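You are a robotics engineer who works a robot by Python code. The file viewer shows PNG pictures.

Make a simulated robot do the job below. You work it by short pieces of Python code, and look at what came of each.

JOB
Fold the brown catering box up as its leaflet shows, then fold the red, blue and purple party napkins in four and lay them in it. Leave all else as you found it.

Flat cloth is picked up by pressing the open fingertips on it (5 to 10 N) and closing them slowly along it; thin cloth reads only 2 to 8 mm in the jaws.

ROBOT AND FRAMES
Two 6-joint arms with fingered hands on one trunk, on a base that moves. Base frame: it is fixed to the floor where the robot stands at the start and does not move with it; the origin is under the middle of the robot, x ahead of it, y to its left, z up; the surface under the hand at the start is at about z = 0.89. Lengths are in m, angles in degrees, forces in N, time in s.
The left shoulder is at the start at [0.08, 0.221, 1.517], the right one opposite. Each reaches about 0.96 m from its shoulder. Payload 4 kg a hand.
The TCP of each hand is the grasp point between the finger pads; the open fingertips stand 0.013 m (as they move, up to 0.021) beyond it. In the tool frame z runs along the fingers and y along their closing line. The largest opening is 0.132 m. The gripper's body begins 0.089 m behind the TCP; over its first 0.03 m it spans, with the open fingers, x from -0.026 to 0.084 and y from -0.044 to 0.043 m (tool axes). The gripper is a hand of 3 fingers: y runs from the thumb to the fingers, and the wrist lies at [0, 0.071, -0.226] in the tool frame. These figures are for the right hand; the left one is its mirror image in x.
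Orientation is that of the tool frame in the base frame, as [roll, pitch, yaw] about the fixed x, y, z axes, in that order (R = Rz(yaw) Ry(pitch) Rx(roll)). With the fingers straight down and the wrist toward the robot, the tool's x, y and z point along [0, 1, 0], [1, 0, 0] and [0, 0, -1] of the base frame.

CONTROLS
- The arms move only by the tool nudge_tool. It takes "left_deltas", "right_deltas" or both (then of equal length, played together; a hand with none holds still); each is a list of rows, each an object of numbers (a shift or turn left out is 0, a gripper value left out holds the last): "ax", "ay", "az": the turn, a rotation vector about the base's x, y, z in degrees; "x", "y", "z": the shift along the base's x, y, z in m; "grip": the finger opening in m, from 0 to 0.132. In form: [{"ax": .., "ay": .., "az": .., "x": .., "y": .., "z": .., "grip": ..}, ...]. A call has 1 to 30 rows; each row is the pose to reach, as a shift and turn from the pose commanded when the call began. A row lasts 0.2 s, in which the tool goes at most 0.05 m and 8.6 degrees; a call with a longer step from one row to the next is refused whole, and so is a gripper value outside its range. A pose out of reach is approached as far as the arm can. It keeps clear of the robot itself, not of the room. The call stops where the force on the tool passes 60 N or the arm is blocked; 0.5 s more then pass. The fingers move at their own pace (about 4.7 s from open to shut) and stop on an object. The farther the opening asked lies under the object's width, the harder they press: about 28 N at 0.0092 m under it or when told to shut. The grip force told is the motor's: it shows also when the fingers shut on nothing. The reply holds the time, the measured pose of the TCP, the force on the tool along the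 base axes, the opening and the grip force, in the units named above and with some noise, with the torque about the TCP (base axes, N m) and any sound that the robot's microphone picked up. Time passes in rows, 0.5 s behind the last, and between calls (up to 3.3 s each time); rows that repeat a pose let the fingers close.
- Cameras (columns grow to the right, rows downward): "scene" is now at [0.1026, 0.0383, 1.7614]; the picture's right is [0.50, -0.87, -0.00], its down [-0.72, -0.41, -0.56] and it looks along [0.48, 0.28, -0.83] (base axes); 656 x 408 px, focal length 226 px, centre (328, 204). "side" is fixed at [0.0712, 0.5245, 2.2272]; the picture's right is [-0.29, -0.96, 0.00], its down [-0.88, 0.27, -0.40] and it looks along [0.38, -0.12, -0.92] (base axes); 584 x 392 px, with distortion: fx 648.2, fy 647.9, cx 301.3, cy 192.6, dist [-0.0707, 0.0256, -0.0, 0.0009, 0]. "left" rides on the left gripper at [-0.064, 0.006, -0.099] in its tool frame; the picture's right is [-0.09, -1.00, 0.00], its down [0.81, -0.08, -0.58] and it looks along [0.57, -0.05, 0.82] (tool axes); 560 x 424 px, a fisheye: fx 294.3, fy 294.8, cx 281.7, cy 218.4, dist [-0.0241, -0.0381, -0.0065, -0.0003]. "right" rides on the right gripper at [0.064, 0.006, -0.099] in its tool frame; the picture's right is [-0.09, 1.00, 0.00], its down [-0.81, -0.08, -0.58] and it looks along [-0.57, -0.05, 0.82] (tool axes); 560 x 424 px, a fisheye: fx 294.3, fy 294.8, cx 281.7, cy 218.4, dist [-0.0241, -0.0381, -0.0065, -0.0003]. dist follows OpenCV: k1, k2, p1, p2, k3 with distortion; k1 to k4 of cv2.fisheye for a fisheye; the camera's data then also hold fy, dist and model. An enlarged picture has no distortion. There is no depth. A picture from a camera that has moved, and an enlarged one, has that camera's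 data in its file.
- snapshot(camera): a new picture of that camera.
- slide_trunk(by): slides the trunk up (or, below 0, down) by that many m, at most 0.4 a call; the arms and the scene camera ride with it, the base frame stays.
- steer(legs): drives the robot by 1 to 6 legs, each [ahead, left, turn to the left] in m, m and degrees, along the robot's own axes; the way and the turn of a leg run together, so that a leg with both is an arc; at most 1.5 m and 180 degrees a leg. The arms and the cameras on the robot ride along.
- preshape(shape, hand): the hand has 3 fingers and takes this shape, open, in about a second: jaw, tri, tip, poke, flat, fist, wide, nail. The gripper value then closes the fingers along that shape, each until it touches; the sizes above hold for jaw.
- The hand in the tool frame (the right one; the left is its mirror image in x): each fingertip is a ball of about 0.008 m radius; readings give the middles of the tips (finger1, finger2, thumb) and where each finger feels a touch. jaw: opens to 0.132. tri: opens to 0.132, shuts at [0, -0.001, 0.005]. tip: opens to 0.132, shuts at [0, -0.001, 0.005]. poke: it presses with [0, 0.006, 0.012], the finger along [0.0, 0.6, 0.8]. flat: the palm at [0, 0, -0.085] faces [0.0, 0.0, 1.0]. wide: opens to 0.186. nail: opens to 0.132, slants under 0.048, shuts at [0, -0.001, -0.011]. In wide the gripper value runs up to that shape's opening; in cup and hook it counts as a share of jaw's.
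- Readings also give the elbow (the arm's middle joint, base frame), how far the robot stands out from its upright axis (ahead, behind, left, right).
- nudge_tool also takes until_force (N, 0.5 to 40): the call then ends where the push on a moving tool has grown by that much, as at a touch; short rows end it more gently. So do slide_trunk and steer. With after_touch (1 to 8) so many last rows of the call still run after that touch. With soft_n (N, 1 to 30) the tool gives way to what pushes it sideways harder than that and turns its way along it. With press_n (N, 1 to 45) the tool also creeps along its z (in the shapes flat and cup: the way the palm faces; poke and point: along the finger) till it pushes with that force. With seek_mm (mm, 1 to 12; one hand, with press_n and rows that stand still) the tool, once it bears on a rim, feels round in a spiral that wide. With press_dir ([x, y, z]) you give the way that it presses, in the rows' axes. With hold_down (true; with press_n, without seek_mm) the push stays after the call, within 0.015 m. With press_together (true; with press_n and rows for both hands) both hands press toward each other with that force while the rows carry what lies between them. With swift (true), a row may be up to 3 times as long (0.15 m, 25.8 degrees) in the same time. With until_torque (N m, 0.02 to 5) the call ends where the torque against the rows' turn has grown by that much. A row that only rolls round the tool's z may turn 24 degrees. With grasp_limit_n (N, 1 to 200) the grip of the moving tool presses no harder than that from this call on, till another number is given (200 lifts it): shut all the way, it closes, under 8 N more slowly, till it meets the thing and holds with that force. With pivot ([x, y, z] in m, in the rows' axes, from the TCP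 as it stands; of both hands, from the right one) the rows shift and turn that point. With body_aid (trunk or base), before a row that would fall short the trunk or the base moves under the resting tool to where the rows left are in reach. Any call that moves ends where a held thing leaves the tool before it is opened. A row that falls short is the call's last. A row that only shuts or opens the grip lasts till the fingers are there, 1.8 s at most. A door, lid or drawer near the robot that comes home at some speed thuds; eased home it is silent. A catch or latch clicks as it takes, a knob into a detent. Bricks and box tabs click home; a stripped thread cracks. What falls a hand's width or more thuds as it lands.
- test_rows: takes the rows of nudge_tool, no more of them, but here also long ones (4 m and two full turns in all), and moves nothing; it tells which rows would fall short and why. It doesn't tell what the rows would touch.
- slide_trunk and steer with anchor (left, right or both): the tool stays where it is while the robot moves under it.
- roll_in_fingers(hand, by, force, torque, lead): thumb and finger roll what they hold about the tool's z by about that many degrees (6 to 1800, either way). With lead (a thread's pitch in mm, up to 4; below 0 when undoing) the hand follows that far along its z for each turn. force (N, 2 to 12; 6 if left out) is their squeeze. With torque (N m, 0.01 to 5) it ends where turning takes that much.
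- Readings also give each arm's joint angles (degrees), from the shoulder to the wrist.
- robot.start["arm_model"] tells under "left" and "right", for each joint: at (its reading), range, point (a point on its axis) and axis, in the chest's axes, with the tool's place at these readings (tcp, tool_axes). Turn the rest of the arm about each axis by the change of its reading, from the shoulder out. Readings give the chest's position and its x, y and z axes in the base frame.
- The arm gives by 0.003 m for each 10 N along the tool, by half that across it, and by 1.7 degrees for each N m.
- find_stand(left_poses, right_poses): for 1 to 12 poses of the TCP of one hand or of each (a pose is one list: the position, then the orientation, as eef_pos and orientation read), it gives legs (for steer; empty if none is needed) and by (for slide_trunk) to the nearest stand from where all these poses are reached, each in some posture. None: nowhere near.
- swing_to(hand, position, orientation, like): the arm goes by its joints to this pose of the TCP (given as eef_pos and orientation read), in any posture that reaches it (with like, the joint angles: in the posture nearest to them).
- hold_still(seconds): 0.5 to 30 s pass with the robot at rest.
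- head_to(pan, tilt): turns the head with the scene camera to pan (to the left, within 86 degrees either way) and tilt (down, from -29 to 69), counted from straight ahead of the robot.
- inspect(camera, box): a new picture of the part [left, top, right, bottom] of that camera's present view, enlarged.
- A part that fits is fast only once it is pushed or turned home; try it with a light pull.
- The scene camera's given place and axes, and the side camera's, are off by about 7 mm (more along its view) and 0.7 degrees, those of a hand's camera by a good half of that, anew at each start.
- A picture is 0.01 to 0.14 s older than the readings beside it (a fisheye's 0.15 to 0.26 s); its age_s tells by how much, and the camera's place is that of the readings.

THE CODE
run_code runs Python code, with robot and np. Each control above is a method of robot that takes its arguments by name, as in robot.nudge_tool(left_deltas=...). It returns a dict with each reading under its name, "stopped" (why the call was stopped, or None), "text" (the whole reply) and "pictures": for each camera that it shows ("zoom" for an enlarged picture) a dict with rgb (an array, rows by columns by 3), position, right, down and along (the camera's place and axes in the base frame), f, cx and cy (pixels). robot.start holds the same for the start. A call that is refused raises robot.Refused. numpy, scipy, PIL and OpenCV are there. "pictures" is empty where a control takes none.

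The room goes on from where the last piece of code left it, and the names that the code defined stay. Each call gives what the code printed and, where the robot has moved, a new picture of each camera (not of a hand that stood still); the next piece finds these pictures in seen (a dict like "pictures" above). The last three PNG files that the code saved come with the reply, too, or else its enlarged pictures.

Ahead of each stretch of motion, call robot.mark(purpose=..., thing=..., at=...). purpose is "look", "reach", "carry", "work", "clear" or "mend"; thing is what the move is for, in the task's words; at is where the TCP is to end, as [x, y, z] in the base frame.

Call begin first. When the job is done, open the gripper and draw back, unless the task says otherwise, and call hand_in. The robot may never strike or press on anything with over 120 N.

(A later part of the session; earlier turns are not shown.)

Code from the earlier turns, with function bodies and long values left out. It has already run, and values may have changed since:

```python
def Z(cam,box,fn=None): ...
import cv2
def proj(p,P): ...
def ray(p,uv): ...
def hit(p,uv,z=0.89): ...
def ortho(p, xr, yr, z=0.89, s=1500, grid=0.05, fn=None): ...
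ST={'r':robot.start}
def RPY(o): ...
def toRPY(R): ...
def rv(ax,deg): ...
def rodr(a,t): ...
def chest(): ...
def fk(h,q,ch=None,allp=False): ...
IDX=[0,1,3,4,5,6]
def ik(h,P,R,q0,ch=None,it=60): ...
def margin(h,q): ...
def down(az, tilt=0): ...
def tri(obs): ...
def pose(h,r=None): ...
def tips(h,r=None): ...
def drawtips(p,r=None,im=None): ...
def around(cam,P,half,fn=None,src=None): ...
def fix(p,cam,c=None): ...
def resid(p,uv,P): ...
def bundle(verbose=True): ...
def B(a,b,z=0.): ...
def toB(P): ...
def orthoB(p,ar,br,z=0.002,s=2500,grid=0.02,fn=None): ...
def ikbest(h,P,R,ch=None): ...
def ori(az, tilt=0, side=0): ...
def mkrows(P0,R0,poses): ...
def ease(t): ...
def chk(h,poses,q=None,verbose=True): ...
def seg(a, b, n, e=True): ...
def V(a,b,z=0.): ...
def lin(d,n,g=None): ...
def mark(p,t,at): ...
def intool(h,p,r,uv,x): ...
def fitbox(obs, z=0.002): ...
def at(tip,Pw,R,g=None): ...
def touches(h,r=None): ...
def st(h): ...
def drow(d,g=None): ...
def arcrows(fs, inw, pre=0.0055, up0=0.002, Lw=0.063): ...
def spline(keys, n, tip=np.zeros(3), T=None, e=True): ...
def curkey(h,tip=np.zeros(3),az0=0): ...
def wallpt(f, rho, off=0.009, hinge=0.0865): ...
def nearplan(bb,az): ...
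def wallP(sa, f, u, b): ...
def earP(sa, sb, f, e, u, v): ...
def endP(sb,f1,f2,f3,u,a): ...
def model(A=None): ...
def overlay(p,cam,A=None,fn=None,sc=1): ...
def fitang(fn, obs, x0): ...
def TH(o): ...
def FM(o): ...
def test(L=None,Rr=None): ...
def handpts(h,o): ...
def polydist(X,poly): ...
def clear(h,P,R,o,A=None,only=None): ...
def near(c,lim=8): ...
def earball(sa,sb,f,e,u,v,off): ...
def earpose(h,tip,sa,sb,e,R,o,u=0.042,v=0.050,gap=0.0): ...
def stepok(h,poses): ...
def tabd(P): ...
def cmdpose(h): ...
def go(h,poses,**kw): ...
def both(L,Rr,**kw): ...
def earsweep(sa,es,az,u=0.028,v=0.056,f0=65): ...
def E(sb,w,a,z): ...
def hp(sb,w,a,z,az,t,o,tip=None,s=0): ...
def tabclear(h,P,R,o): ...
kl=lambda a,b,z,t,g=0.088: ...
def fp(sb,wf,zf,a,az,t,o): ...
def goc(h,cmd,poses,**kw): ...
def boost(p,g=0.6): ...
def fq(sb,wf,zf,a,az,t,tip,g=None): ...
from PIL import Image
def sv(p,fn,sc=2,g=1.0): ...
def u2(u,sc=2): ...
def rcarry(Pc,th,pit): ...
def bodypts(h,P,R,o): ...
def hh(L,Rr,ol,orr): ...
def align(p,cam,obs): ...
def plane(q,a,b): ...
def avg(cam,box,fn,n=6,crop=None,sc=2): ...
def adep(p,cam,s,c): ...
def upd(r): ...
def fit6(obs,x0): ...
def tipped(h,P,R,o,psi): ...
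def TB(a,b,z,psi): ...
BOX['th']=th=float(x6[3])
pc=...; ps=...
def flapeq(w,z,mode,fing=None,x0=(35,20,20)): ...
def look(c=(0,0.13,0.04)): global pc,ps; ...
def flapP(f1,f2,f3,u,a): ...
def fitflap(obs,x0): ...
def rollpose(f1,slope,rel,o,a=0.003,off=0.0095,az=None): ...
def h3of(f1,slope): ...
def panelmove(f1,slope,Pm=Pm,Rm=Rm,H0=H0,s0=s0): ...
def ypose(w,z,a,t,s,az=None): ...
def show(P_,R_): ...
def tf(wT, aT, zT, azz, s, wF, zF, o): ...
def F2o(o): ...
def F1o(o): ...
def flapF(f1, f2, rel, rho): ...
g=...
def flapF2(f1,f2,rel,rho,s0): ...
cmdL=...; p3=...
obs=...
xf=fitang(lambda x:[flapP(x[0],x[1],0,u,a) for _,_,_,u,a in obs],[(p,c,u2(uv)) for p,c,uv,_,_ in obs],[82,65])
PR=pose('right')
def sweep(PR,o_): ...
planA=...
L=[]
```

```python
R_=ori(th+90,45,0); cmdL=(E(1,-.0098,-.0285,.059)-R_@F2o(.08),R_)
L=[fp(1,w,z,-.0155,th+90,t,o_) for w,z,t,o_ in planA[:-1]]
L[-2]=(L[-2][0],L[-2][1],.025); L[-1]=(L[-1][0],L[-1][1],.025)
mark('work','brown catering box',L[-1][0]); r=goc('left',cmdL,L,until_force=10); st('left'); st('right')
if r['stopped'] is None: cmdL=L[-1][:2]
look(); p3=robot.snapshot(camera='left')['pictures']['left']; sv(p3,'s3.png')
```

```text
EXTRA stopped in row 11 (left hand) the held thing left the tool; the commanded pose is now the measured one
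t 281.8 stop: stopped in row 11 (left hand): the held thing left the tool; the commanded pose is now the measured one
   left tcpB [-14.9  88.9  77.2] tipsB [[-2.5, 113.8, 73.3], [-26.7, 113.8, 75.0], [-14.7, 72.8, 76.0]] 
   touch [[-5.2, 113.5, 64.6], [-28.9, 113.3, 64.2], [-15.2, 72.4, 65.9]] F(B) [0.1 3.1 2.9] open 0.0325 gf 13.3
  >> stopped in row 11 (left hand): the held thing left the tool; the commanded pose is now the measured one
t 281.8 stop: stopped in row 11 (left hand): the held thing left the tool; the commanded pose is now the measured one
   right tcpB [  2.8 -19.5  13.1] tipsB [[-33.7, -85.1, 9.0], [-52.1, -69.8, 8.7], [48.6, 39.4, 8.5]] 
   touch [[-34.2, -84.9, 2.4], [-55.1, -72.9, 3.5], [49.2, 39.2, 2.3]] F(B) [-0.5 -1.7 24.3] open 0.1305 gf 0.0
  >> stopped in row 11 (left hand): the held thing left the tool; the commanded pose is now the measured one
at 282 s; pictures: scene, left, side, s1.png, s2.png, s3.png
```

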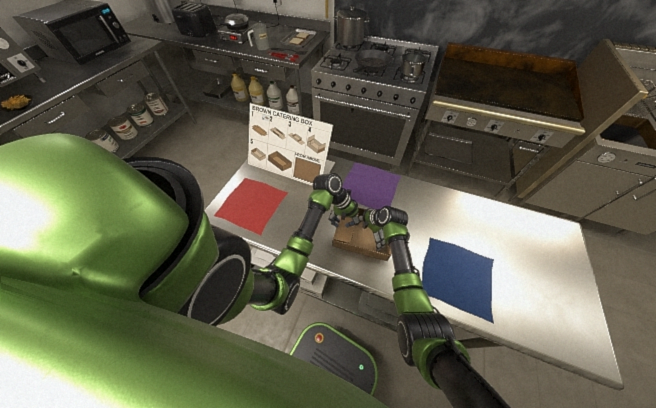

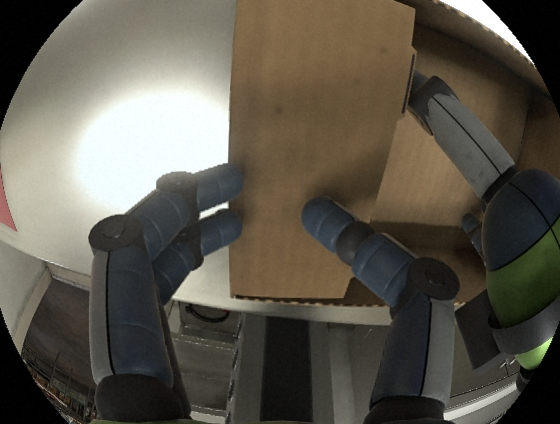

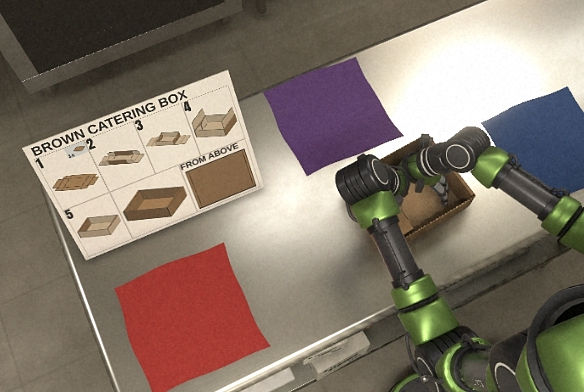

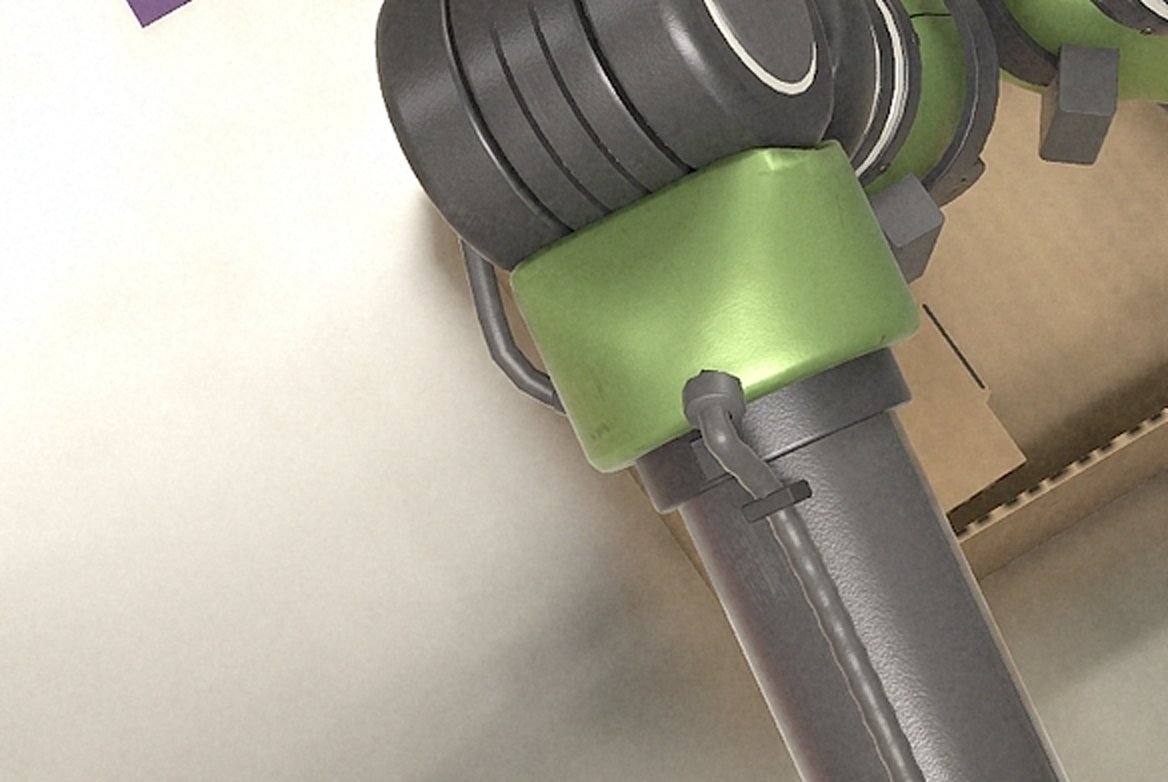

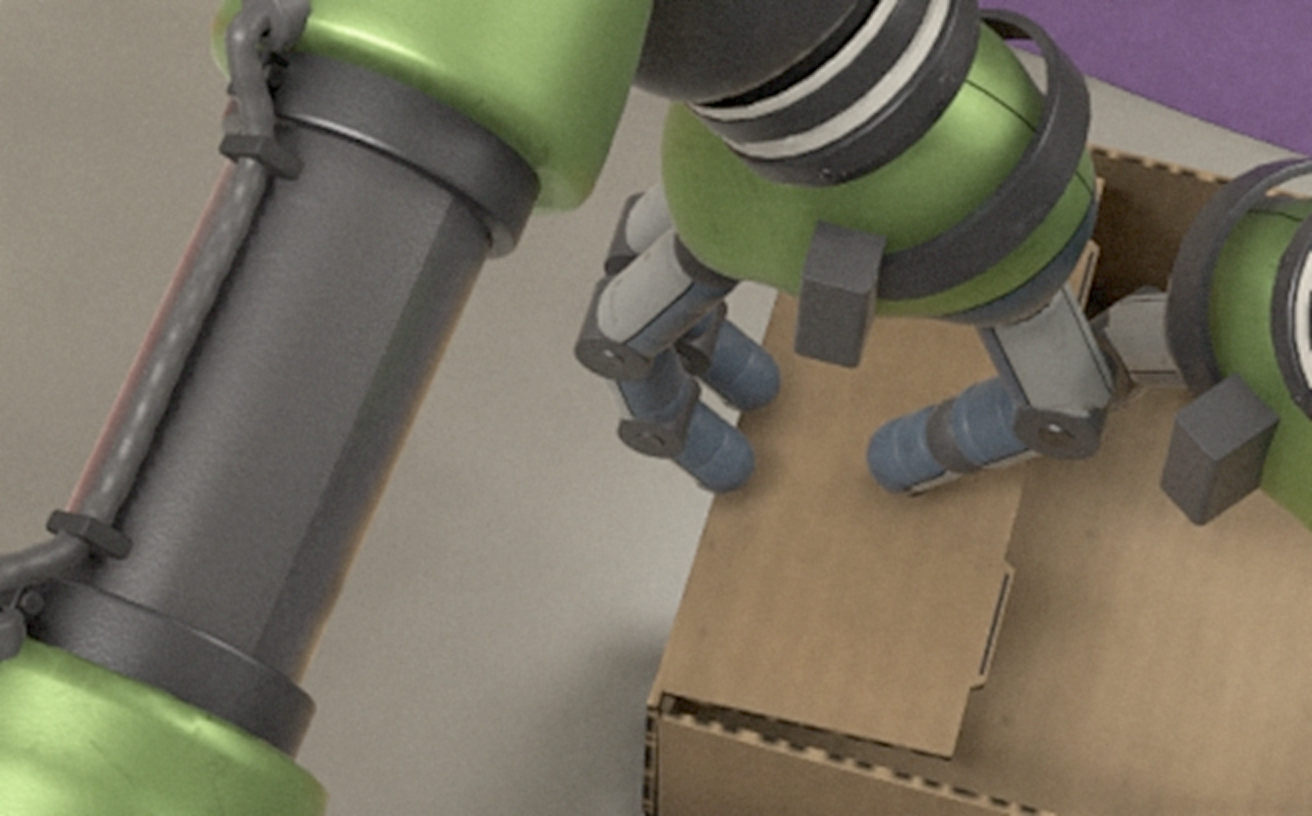

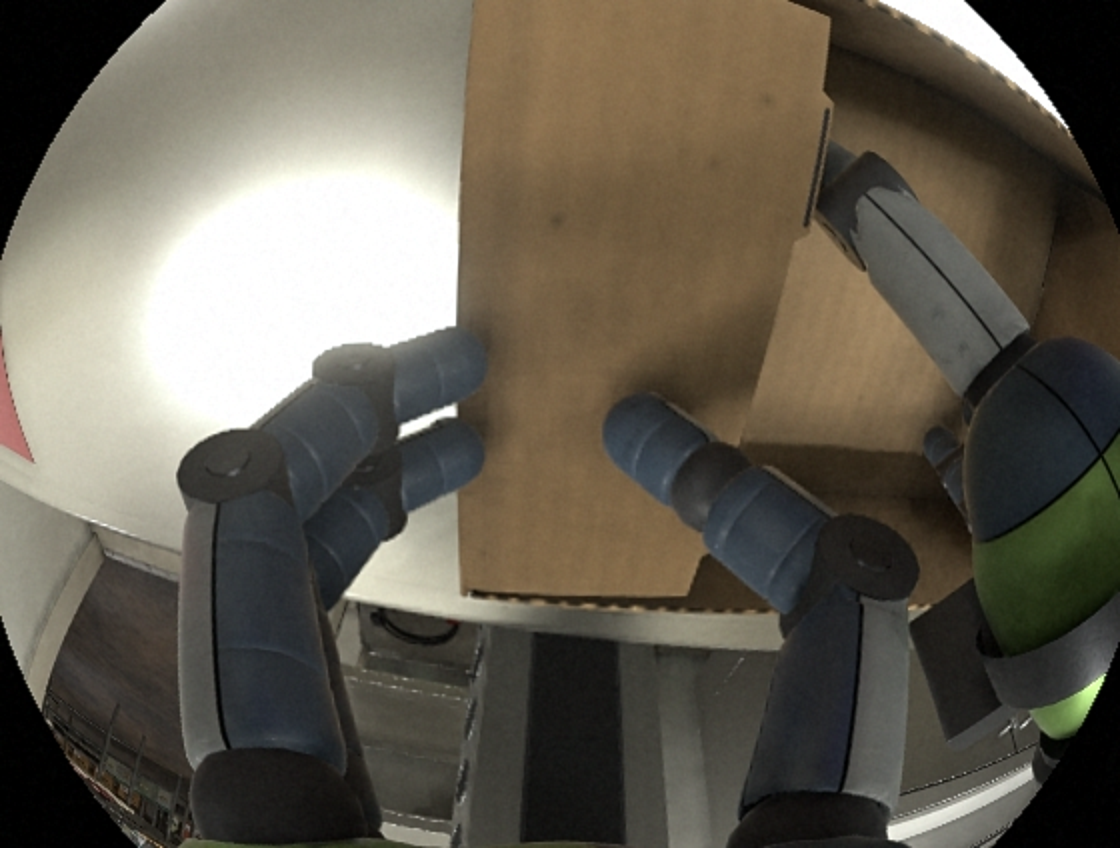

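```python
p5=around('scene',B(-0.085,0.11,0.055),9,None); Image.fromarray(cv2.resize(boost(p5,0.7),None,fx=2,fy=2,interpolation=cv2.INTER_CUBIC)).save('s2.png')
p4=avg('left',[205,265,285,325],'s1.png',3)
obs=[(ps,'side',(1026,463),.1322,-.0807),(pc,'scene',(650,706),.064,-.0875),(pc,'scene',(951,757),.1322,-.0807),(p3,'left',(463,595),.064,-.0875),(p3,'left',(688,596),.1322,-.0807),(p3,'left',(830,20),.1322,.0807)]
xf=fitang(lambda x:[flapP(x[0],x[1],0,u,a) for _,_,_,u,a in obs],[(p,c,u2(uv)) for p,c,uv,_,_ in obs],[88,90])
print([g(flapP(*xf,0,u,0)) for u in (.064,.0696,.1322)],'slope',180-xf.sum())
print(ST['r']['left_fingertips'],ST['r']['left_touch'],curkey('left',az0=104)[1:]); print(ST['r']['text'][:1500])
```

```text
fit [89.8 90.4] res [1.4 0.7 0.6 0.6 0.7 2.6]
[[0, 0, 65], [0, 5, 65], [0, 68, 65]] slope -0.25611544238819306
[[-0.0124, 0.0248, 0.0044], [0.0118, 0.0248, 0.0027], [-0.0003, -0.0162, 0.0009]] [[-0.0098, 0.0243, 0.0131], [0.0139, 0.0241, 0.0135], [0.0002, -0.0168, 0.011]] (np.float64(104.29790529967345), np.float64(-1.199998172028642), np.float64(0.10002193641898154), None)
clock: 281.8
left_eef_pos: [0.5095, 0.2121, 0.9672]
left_orientation: [178.8, -0.1, -165.7]
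left_ft_force: [-0.7, 3.0, 2.9]
left_moment: [0.16, 0.19, -0.01]
left_opening: 0.0325
left_grasp_force: 13.3
left_shape: jaw
left_fingertips: [[-0.0124, 0.0248, 0.0044], [0.0118, 0.0248, 0.0027], [-0.0003, -0.0162, 0.0009]]
left_touch: [[-0.0098, 0.0243, 0.0131], [0.0139, 0.0241, 0.0135], [0.0002, -0.0168, 0.011]]
left_joint angles: [7.5, 5.9, 0.0, 98.3, 38.8, -96.9, 104.2]
left_elbow: [0.156, 0.231, 1.148]
right_eef_pos: [0.5535, 0.1114, 0.9031]
right_orientation: [179.6, -0.2, -23.8]
right_ft_force: [-0.1, -1.8, 24.3]
right_still pressing with: 24
right_moment: [-0.32, 0.33, -0.01]
right_opening: 0.1305
right_grasp_force: 0.0
right_shape: jaw
right_fingertips: [[0.0118, 0.0741, 0.0047], [-0.0121, 0.0734, 0.0049], [-0.0003, -0.0747, 0.0041]]
right_touch: [[0.0113, 0.0742, 0.0113], [-0.0126, 0.0776, 0.0101], [0.0002, -0.0749, 0.0103]]
right_joint angles: [-31.1, 22.8, 0.0, 64.1, 26.3, -55.7, 135.9]
right_elbow: [0.234, -0.128, 1.186]
left joints allow a turn about the tool's z of: [30.0, -60.0]
trunk travel left (down, up): [-0.769, 0.071]
robot x, y, heading: [0.0033, 0.0012, 0.2]
stands out: [0.64, 0.29, 0.33, 0.32]
chest position: [0.0, 0.0011, 1.5167]
chest axes: [[1.0, 0.0002, 0.0001], [-0.0002, 1.0, -0.0007], [-0.0001, 0.0007, 1.0]]
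head pan, tilt: [30.0, 55.7]
stopped in row 11 (left hand): the held thing left the tool; the commanded pose is now the measured one
at 282 s; pictures: s2.png, s1.png
```

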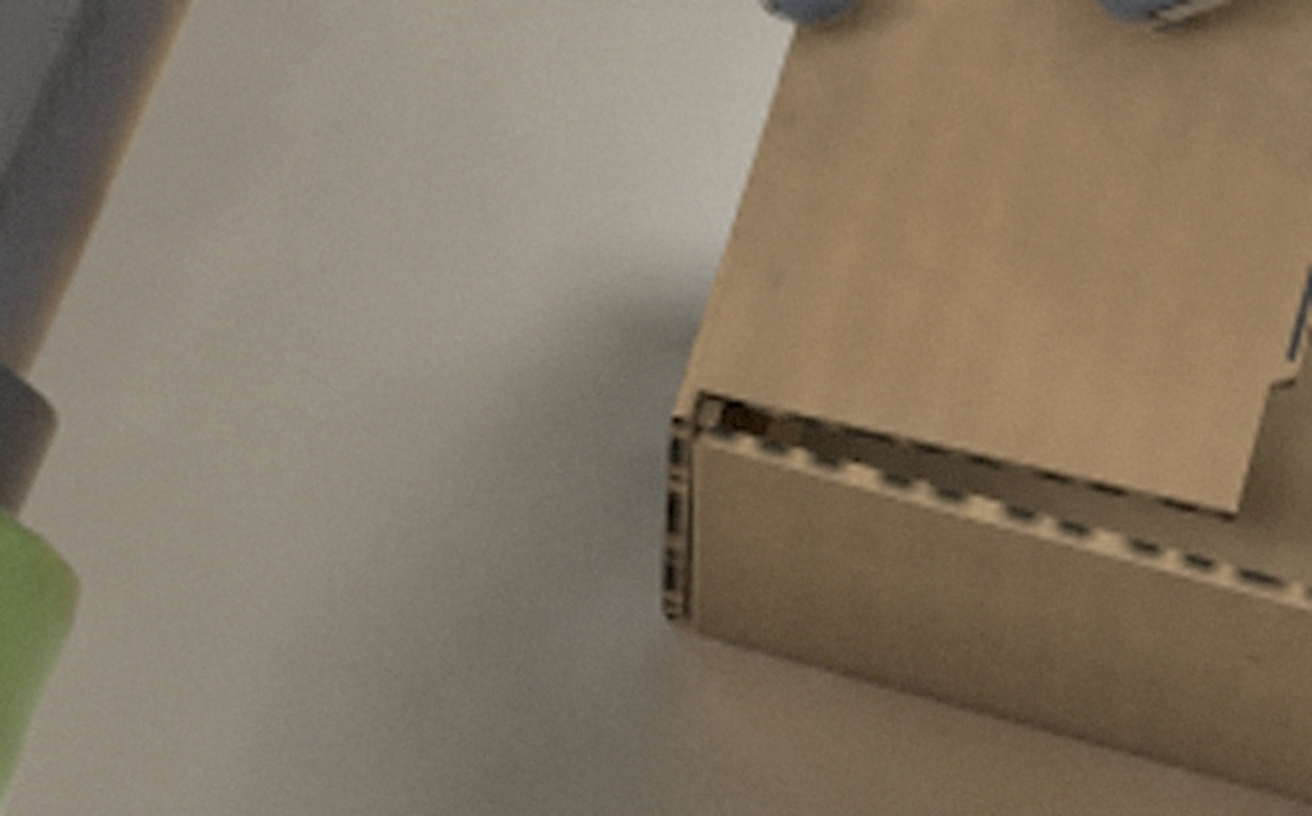

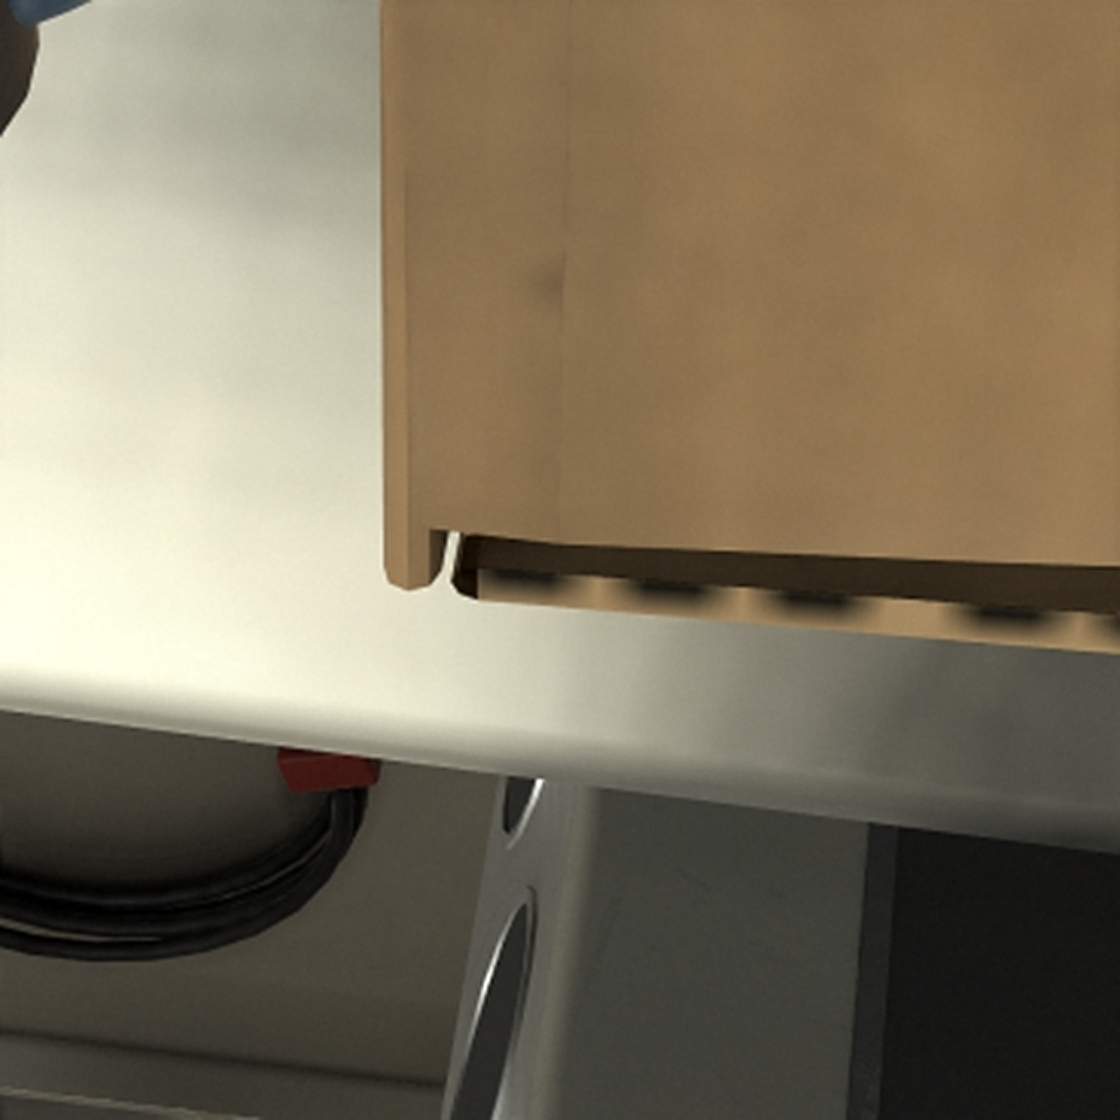

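```python
cmdL=pose('left'); PR=pose('right')
planB=[(.045,.070,-7,.031),(.047,.067,-10,.0365),(.0485,.0665,-8.5,.042),(.0495,.0665,-4.5,.047),(.0505,.0665,0.5,.052),(.052,.066,6,.052),(.055,.065,10,.052),(.058,.0635,10.5,.052)]
L=[]
for w,z,t,o_ in planB:
    P_,R_,_=hp(1,w,-.015,z,th+90,t,o_); L.append((P_,R_,o_))
    print(g(toB(P_+R_@FM(o_))),hh((P_,R_),PR,o_,.132))
print(hh(cmdL,PR,.025,.132))
chk('left',L); stepok('left',L)
```

```text
[-15, -3, 75] (np.float64(14.4), 'th2.0', 'palm')
[-15, -6, 75] (np.float64(12.0), 'th2.2', 'palm')
[-15, -10, 74] (np.float64(13.2), 'th2.2', 'palm')
[-15, -14, 71] (np.float64(15.5), 'th2.0', 'palm')
[-15, -18, 65] (np.float64(19.4), 'th2.0', 'palm')
[-15, -16, 58] (np.float64(22.4), 'th2.0', 'palm')
[-15, -13, 52] (np.float64(23.0), 'th2.0', 'palm')
[-15, -9, 50] (np.float64(21.0), 'th2.0', 'palm')
(np.float64(15.7), 'th2.0', 'palm')
left bad [] min margin 17.8 end [ 14.   6.  93.  51. -95.  97.]
left max step [0.005 5.801] 8
at 282 s; pictures: none, as the robot has not moved
```

```python
if test(L):
    mark('work','brown catering box',L[-1][0]); r=goc('left',cmdL,L,until_force=12); st('left'); st('right')
    cmdL=L[-1][:2] if r['stopped'] is None else pose('left')
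    look(); p3=robot.snapshot(camera='left')['pictures']['left']; sv(p3,'s3.png')
```

```text
t 284.2 stop: None
   left tcpB [-14.9  90.7  61.7] tipsB [[-2.6, 122.1, 50.5], [-26.5, 123.1, 50.9], [-14.9, 51.8, 64.0]] 
   touch [[-4.0, 115.8, 51.1], [-27.5, 116.3, 50.7], [-13.3, 49.3, 56.2]] F(B) [1.7 1.8 3.6] open 0.0539 gf 8.8
t 284.2 stop: None
   right tcpB [  2.9 -19.4  13.5] tipsB [[-33.6, -85.2, 7.8], [-51.8, -69.8, 8.8], [48.7, 39.6, 9.1]] 
   touch [[-34.6, -86.0, 3.3], [-53.3, -72.0, 2.3], [48.7, 40.2, 2.0]] F(B) [-1.1 -1.4 25.3] open 0.1317 gf 0.0
at 284 s; pictures: scene, left, side, s1.png, s2.png, s3.png
```

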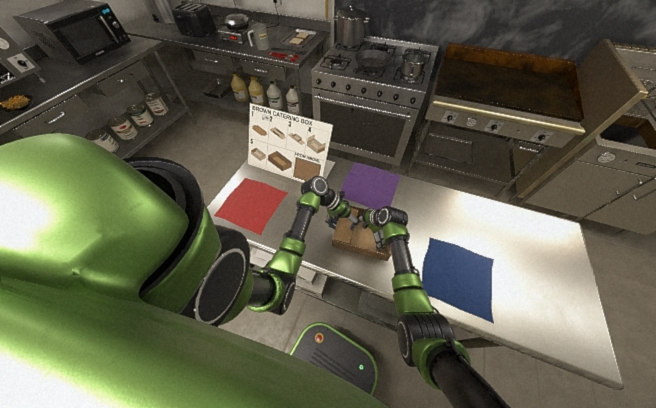

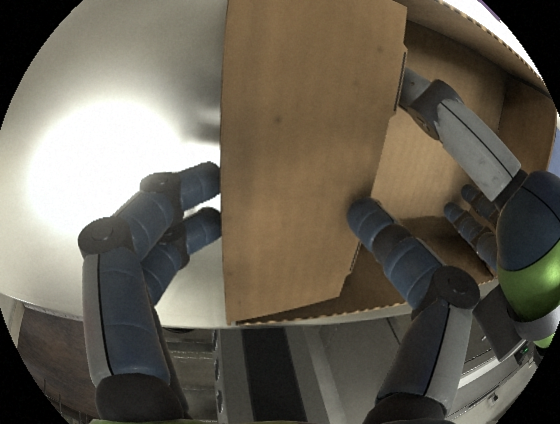

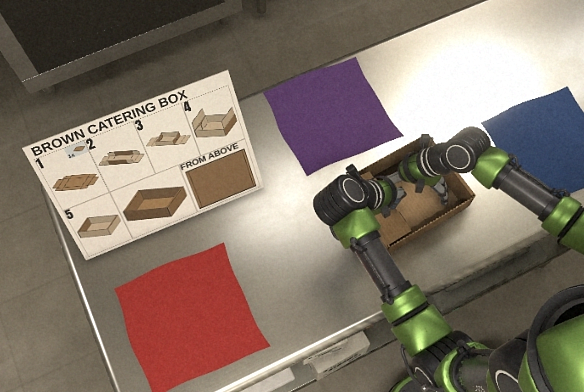

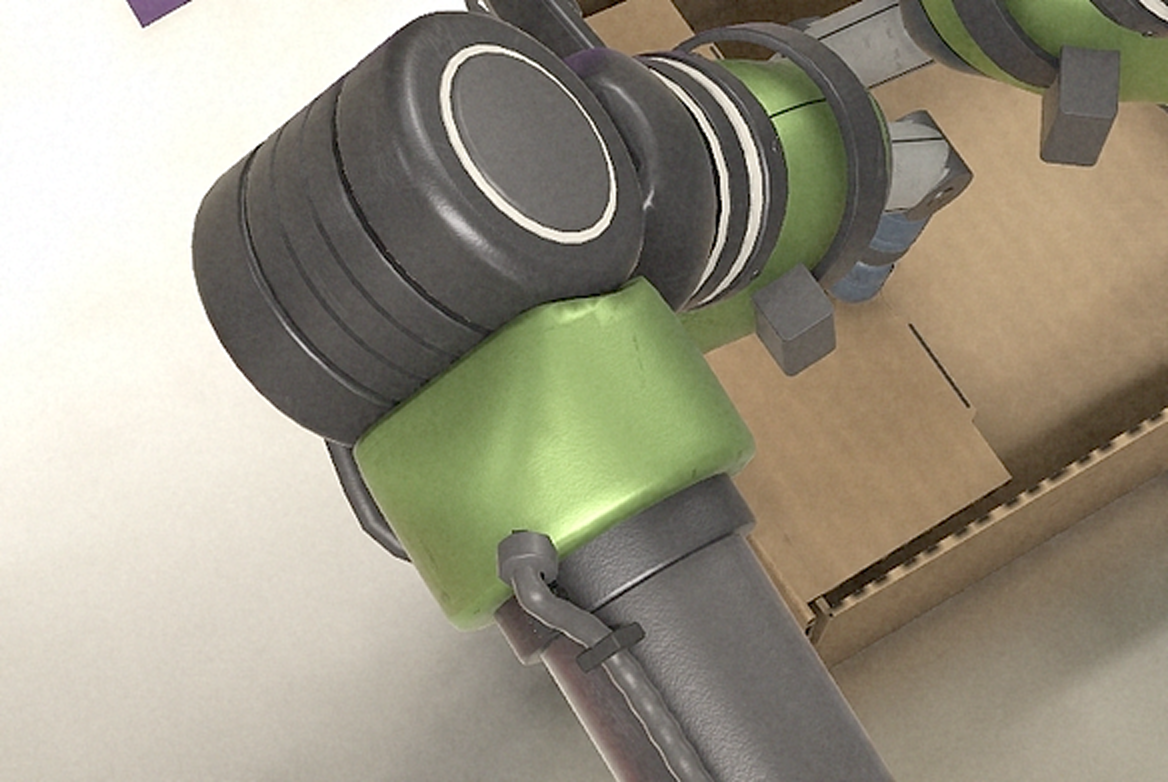

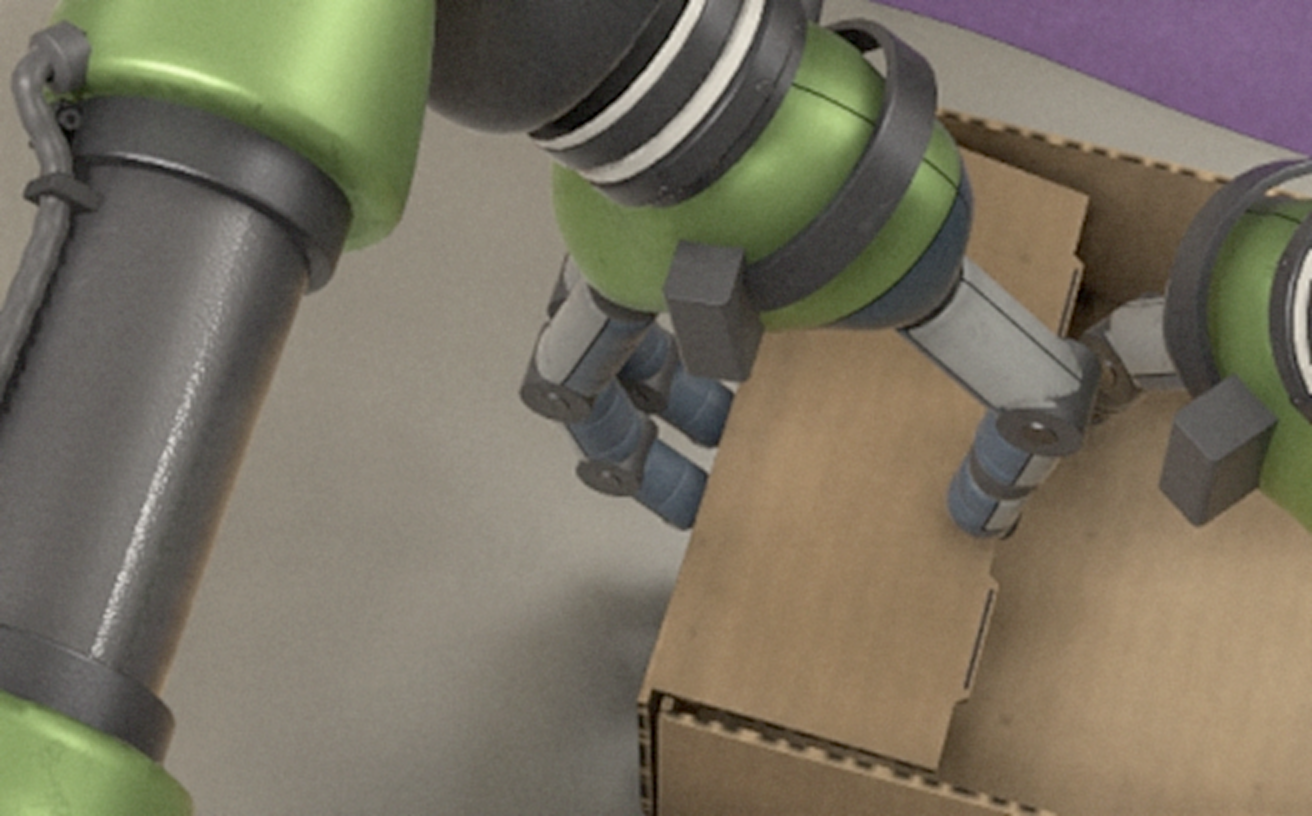

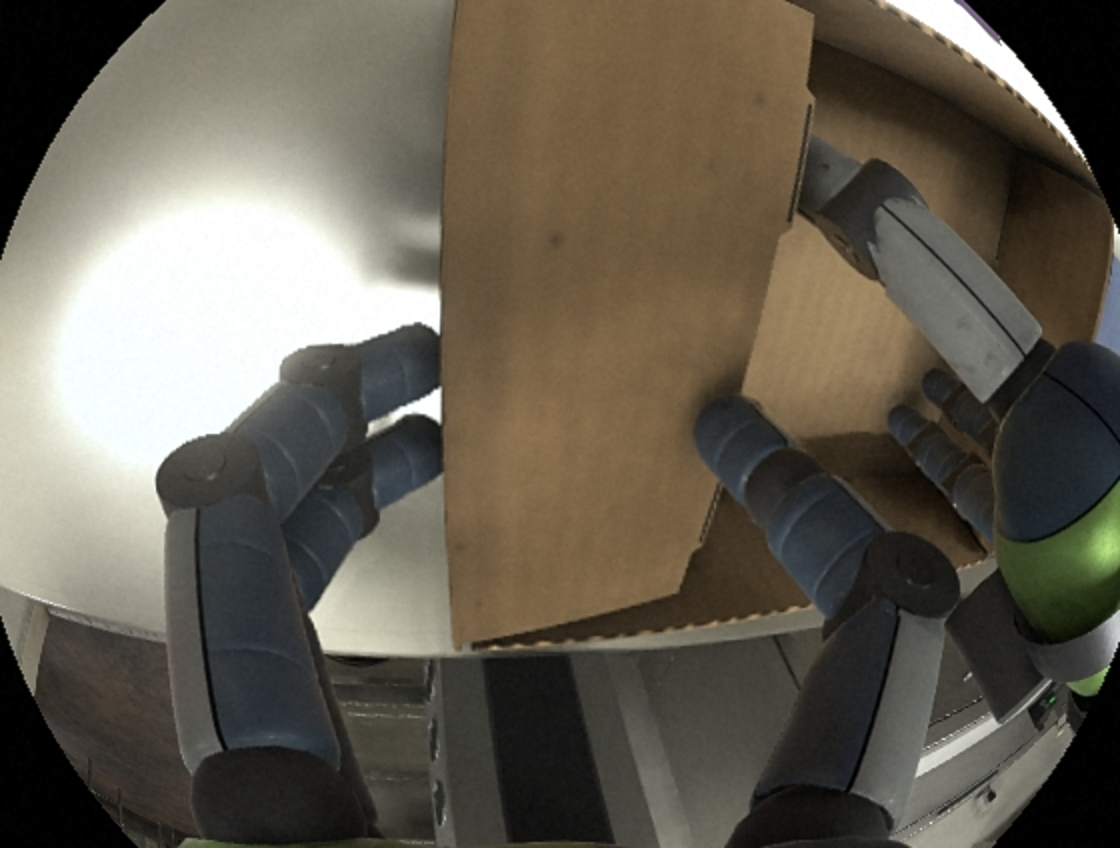

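```python
print(ST['r']['left_fingertips'],g(toB(cmdL[0]+cmdL[1]@FM(.052))))
for aend in (-.015,0,.01,.02):
    planC=[(.050,10,.048,.2),(.049,9.5,.044,.5),(.047,8.5,.044,.8),(.044,7,.044,1),(.041,5.5,.044,1),(.038,4,.044,1),(.035,2.5,.044,1)]
    L=[fp(1,-.009,z,-.015+(aend+.015)*f,th+90,t,o_) for z,t,o_,f in planC]
    print(aend,[hh(l,PR,l[2],.132) for l in L[::2]])
# later: right thumb on the strip
for aL,sL in ((-.015,0),(0,0),(.01,0),(.02,0)):
    Lq=fp(1,-.009,.021,aL,th+90,-5,.008)
    for aR,dz in ((-.052,-120),(-.06,-120),(-.06,-110)):
        Rq=hp(1,.0065,aR,.074,th+dz,.5,.11); print(aL,aR,dz,hh(Lq,Rq,.008,.11),end=' | ')
    print()
for dz in (-110,-120,-130):
    Rq=hp(1,.0065,-.052,.074,th+dz,.5,.11); q=ikbest('right',Rq[0],Rq[1]); print(dz,q[0][IDX].round(0),q[1:],near(clear('right',Rq[0],Rq[1],.11,None,['N','F','Ro']),15))
```

```text
[[-0.0122, 0.0329, 0.0054], [0.0117, 0.0338, 0.0048], [-0.0001, -0.0387, 0.0047]] [-15, -9, 50]
-0.015 [(np.float64(22.6), 'th2.0', 'palm'), (np.float64(25.1), 'th2.0', 'palm'), (np.float64(25.8), 'th2.0', 'palm'), (np.float64(27.1), 'th2.2', 'palm')]
0 [(np.float64(21.4), 'th2.0', 'palm'), (np.float64(21.1), 'th2.0', 'palm'), (np.float64(21.2), 'th2.0', 'palm'), (np.float64(19.4), 'th2.0', 'th2.6')]
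0.01 [(np.float64(20.6), 'th2.0', 'palm'), (np.float64(19.6), 'th2.0', 'palm'), (np.float64(18.0), 'th2.0', 'th2.8'), (np.float64(13.4), 'th2.0', 'th2.6')]
0.02 [(np.float64(19.9), 'th2.0', 'palm'), (np.float64(19.2), 'th2.0', 'palm'), (np.float64(14.6), 'th2.0', 'th2.6'), (np.float64(9.1), 'th2.0', 'th2.4')]
-0.015 -0.052 -120 (np.float64(4.0), 'palm', 'th2.2') | -0.015 -0.06 -120 (np.float64(10.9), 'ball', 'th2.6') | -0.015 -0.06 -110 (np.float64(7.8), 'ball', 'palm') | 
0 -0.052 -120 (np.float64(17.0), 'ball', 'th2.6') | 0 -0.06 -120 (np.float64(24.2), 'ball', 'th2.6') | 0 -0.06 -110 (np.float64(19.8), 'ball', 'palm') | 
0.01 -0.052 -120 (np.float64(26.0), 'ball', 'th2.6') | 0.01 -0.06 -120 (np.float64(33.2), 'ball', 'th2.4') | 0.01 -0.06 -110 (np.float64(28.3), 'ball', 'palm') | 
0.02 -0.052 -120 (np.float64(35.0), 'ball', 'th2.4') | 0.02 -0.06 -120 (np.float64(42.4), 'ball', 'th2.4') | 0.02 -0.06 -110 (np.float64(37.0), 'ball', 'palm') | 
-110 [-39.  17.  83.  29. -72. 132.] (np.float64(7.826219417892818e-05),) {'N': (-0.1, 'f10.0')}
-120 [-41.  14.  87.  23. -67. 144.] (np.float64(6.31717542774346e-05),) {'N': (9.6, 'f10.0')}
-130 [-43.  13.  89.  15. -64. 157.] (np.float64(1.746314133296843e-06),) {}
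at 284 s; pictures: none, as the robot has not moved
```

```python
planC=[(.050,10,.048,.2),(.049,9.5,.043,.5),(.047,8.5,.043,.8),(.044,7,.043,1),(.041,5.5,.043,1),(.038,4,.043,1),(.035,2.5,.043,1)]
L=[fp(1,-.0088,z,-.015+.02*f,th+90,t,o_) for z,t,o_,f in planC]
chk('left',L)
if stepok('left',L) and test(L):
    mark('work','brown catering box',L[-1][0]); r=goc('left',cmdL,L,until_force=12,grasp_limit_n=10); st('left'); st('right')
    cmdL=L[-1][:2] if r['stopped'] is None else pose('left')
    look(); p3=robot.snapshot(camera='left')['pictures']['left']; sv(p3,'s3.png')
```

```text
left bad [] min margin 20.2 end [ 10.   9.  87.  42. -92.  97.]
left max step [0.007 1.5  ] 7
t 286.4 stop: None
   left tcpB [ 5.3 92.6 44.5] tipsB [[17.6, 121.1, 36.4], [-6.9, 121.6, 36.9], [4.3, 60.2, 42.3]] 
   touch [[16.5, 114.1, 38.1], [-6.7, 114.2, 37.7], [4.9, 65.1, 35.6]] F(B) [1.5 2.8 8.1] open 0.0429 gf 0.8
t 286.4 stop: None
   right tcpB [  2.7 -19.7  13.6] tipsB [[-33.9, -86.3, 9.0], [-52.1, -70.0, 8.9], [49.4, 39.1, 8.4]] 
   touch [[-34.7, -85.2, 2.9], [-55.3, -73.3, 2.6], [49.2, 38.6, 2.3]] F(B) [-0.8 -1.5 25. ] open 0.1317 gf 0.1
at 286 s; pictures: scene, left, side, s1.png, s2.png, s3.png
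```

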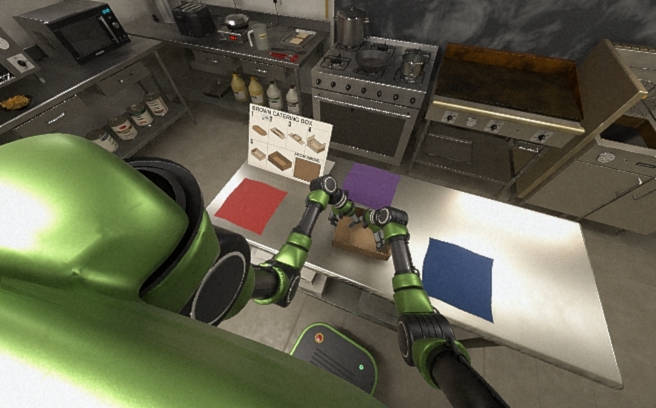

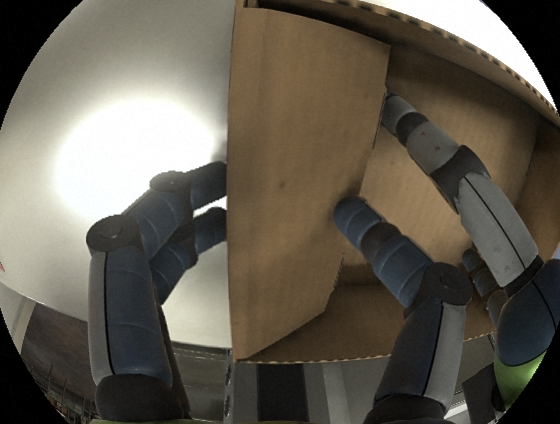

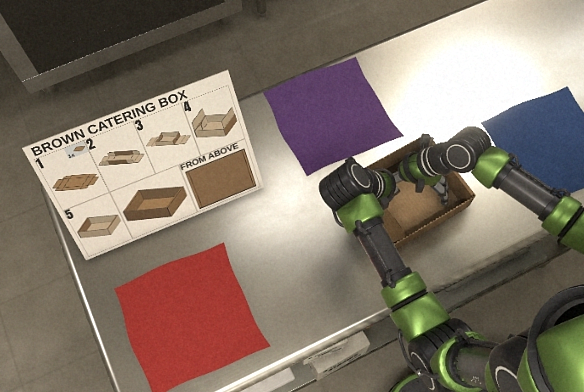

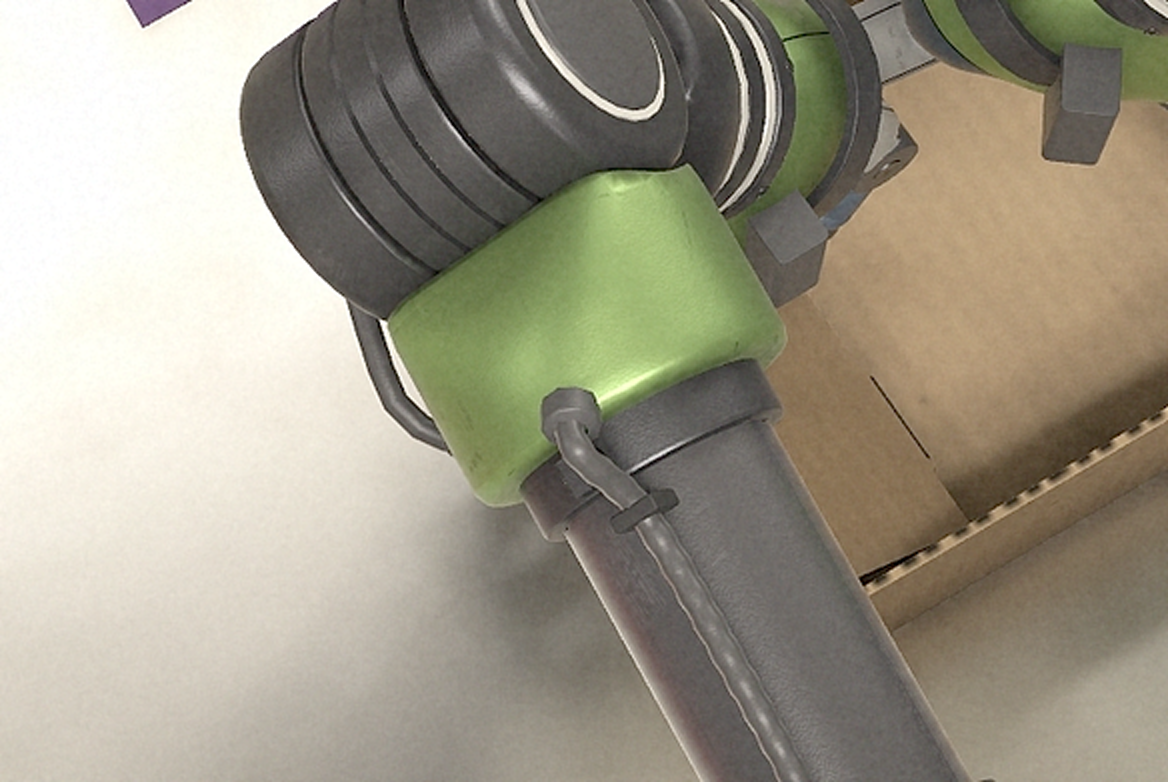

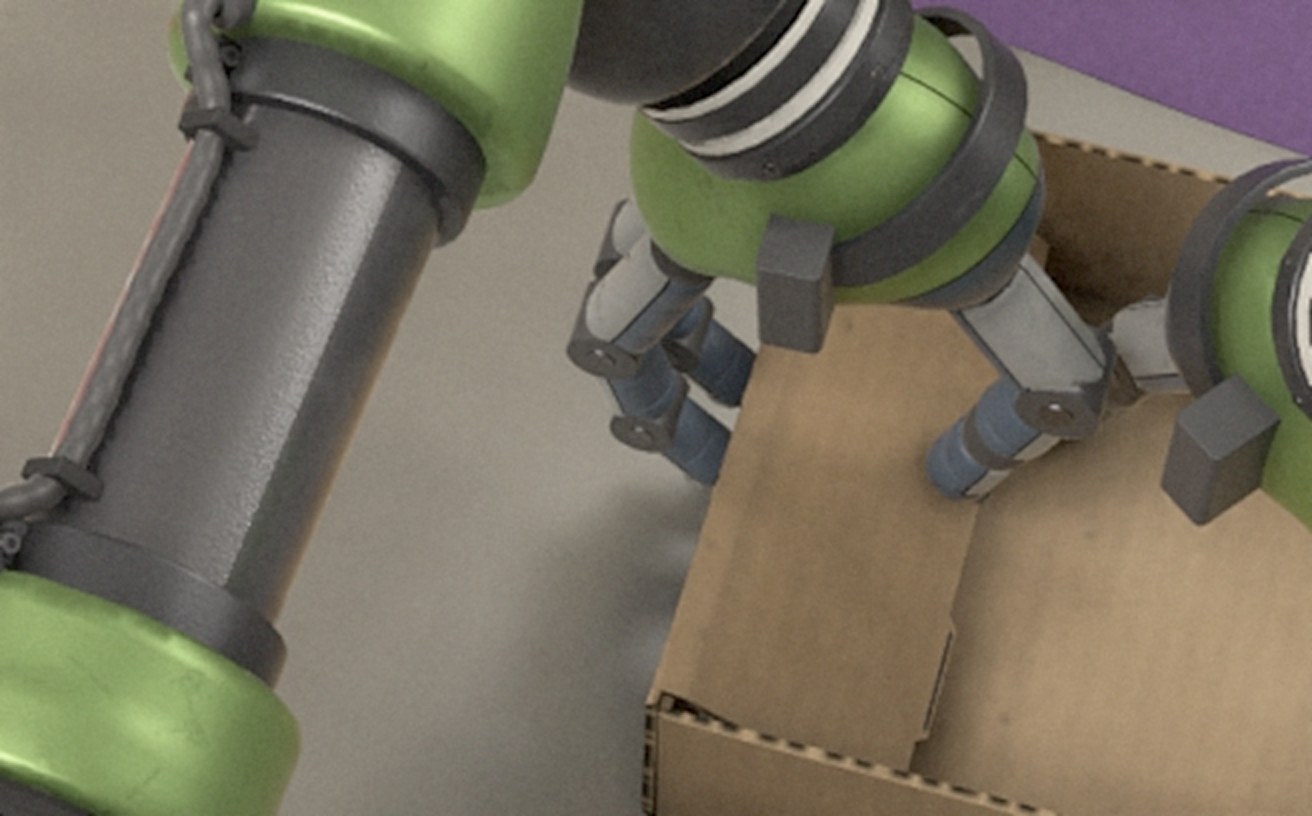

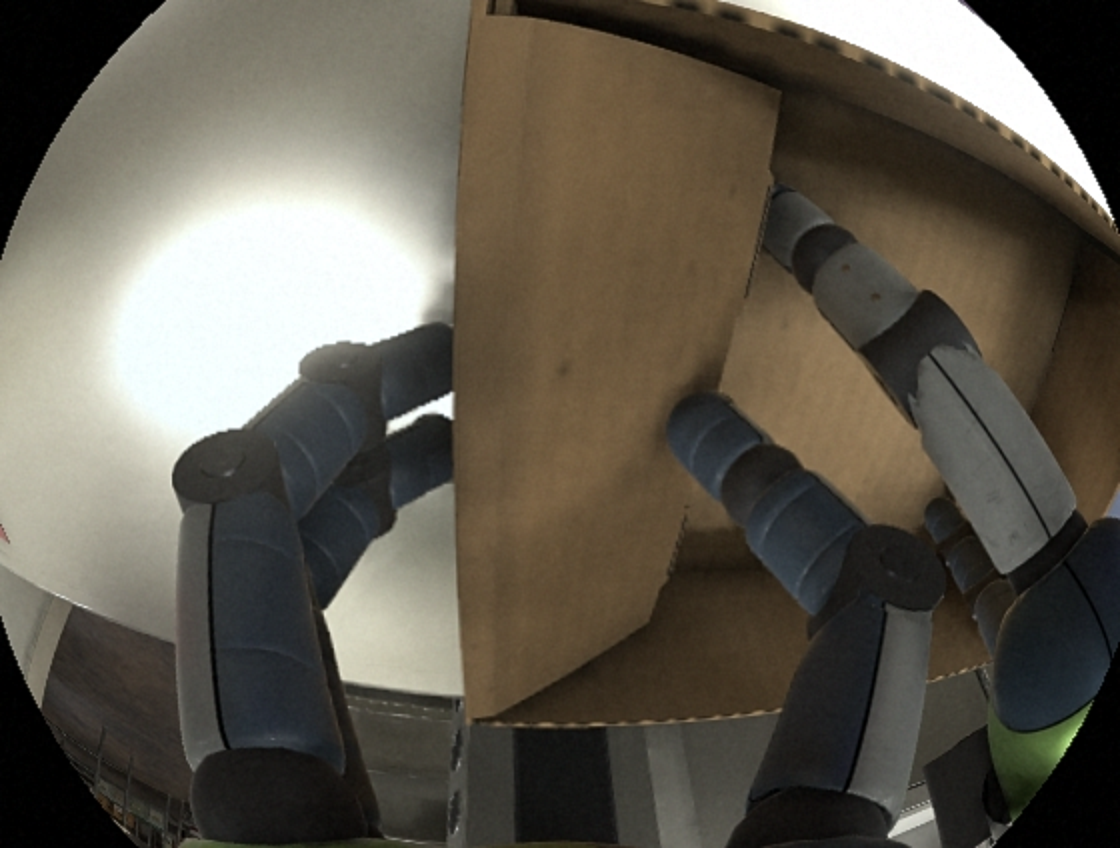

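```python
planD=[(.032,1.5,.038),(.029,0,.032),(.0265,-1.5,.0265),(.0245,-3,.021),(.023,-4,.016),(.022,-5,.012),(.022,-5,.0105),(.022,-5,.0105)]
L=[fp(1,-.0088,z,.005,th+90,t,o_)[:2]+(0.0,) for z,t,o_ in planD]
print([hh(l,PR,p_[2],.132)[0] for l,p_ in zip(L,planD)])
chk('left',L)
if stepok('left',L) and test(L):
    mark('work','brown catering box',L[-1][0]); r=goc('left',cmdL,L,grasp_limit_n=14); st('left'); st('right')
    cmdL=L[-1][:2] if r['stopped'] is None else pose('left')
    look(); p3=robot.snapshot(camera='left')['pictures']['left']; sv(p3,'s3.png')
```

```text
[np.float64(18.4), np.float64(20.3), np.float64(22.0), np.float64(24.0), np.float64(26.0), np.float64(27.5), np.float64(28.4), np.float64(28.4)]
left bad [] min margin 23.3 end [  8.   9.  86.  35. -91.  98.]
left max step [0.007 1.513] 8
  EXTRA stopped in row 7 (left hand) the held thing left the tool; the commanded pose is now the measured one
t 288.5 stop: stopped in row 7 (left hand): the held thing left the tool; the commanded pose is now the measured one
   left tcpB [  5.  105.4  27.8] tipsB [[17.2, 121.4, 23.9], [-7.1, 122.0, 24.6], [4.3, 81.3, 23.1]] 
   touch [[16.8, 114.9, 24.6], [-6.8, 114.9, 25.0], [4.6, 87.5, 20.0]] F(B) [ 1.1 -3.9  3.3] open 0.0264 gf 5.9
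  >> stopped in row 7 (left hand): the held thing left the tool; the commanded pose is now the measured one
t 288.5 stop: stopped in row 7 (left hand): the held thing left the tool; the commanded pose is now the measured one
   right tcpB [  2.7 -19.6  13.5] tipsB [[-33.9, -86.2, 8.9], [-52.1, -69.9, 8.8], [48.9, 40.0, 9.6]] 
   touch [[-35.5, -86.0, 2.7], [-54.7, -73.3, 2.9], [48.6, 39.4, 1.7]] F(B) [-0.8 -0.1 24.9] open 0.1319 gf 0.1
  >> stopped in row 7 (left hand): the held thing left the tool; the commanded pose is now the measured one
at 288 s; pictures: scene, left, side, s1.png, s2.png, s3.png
```

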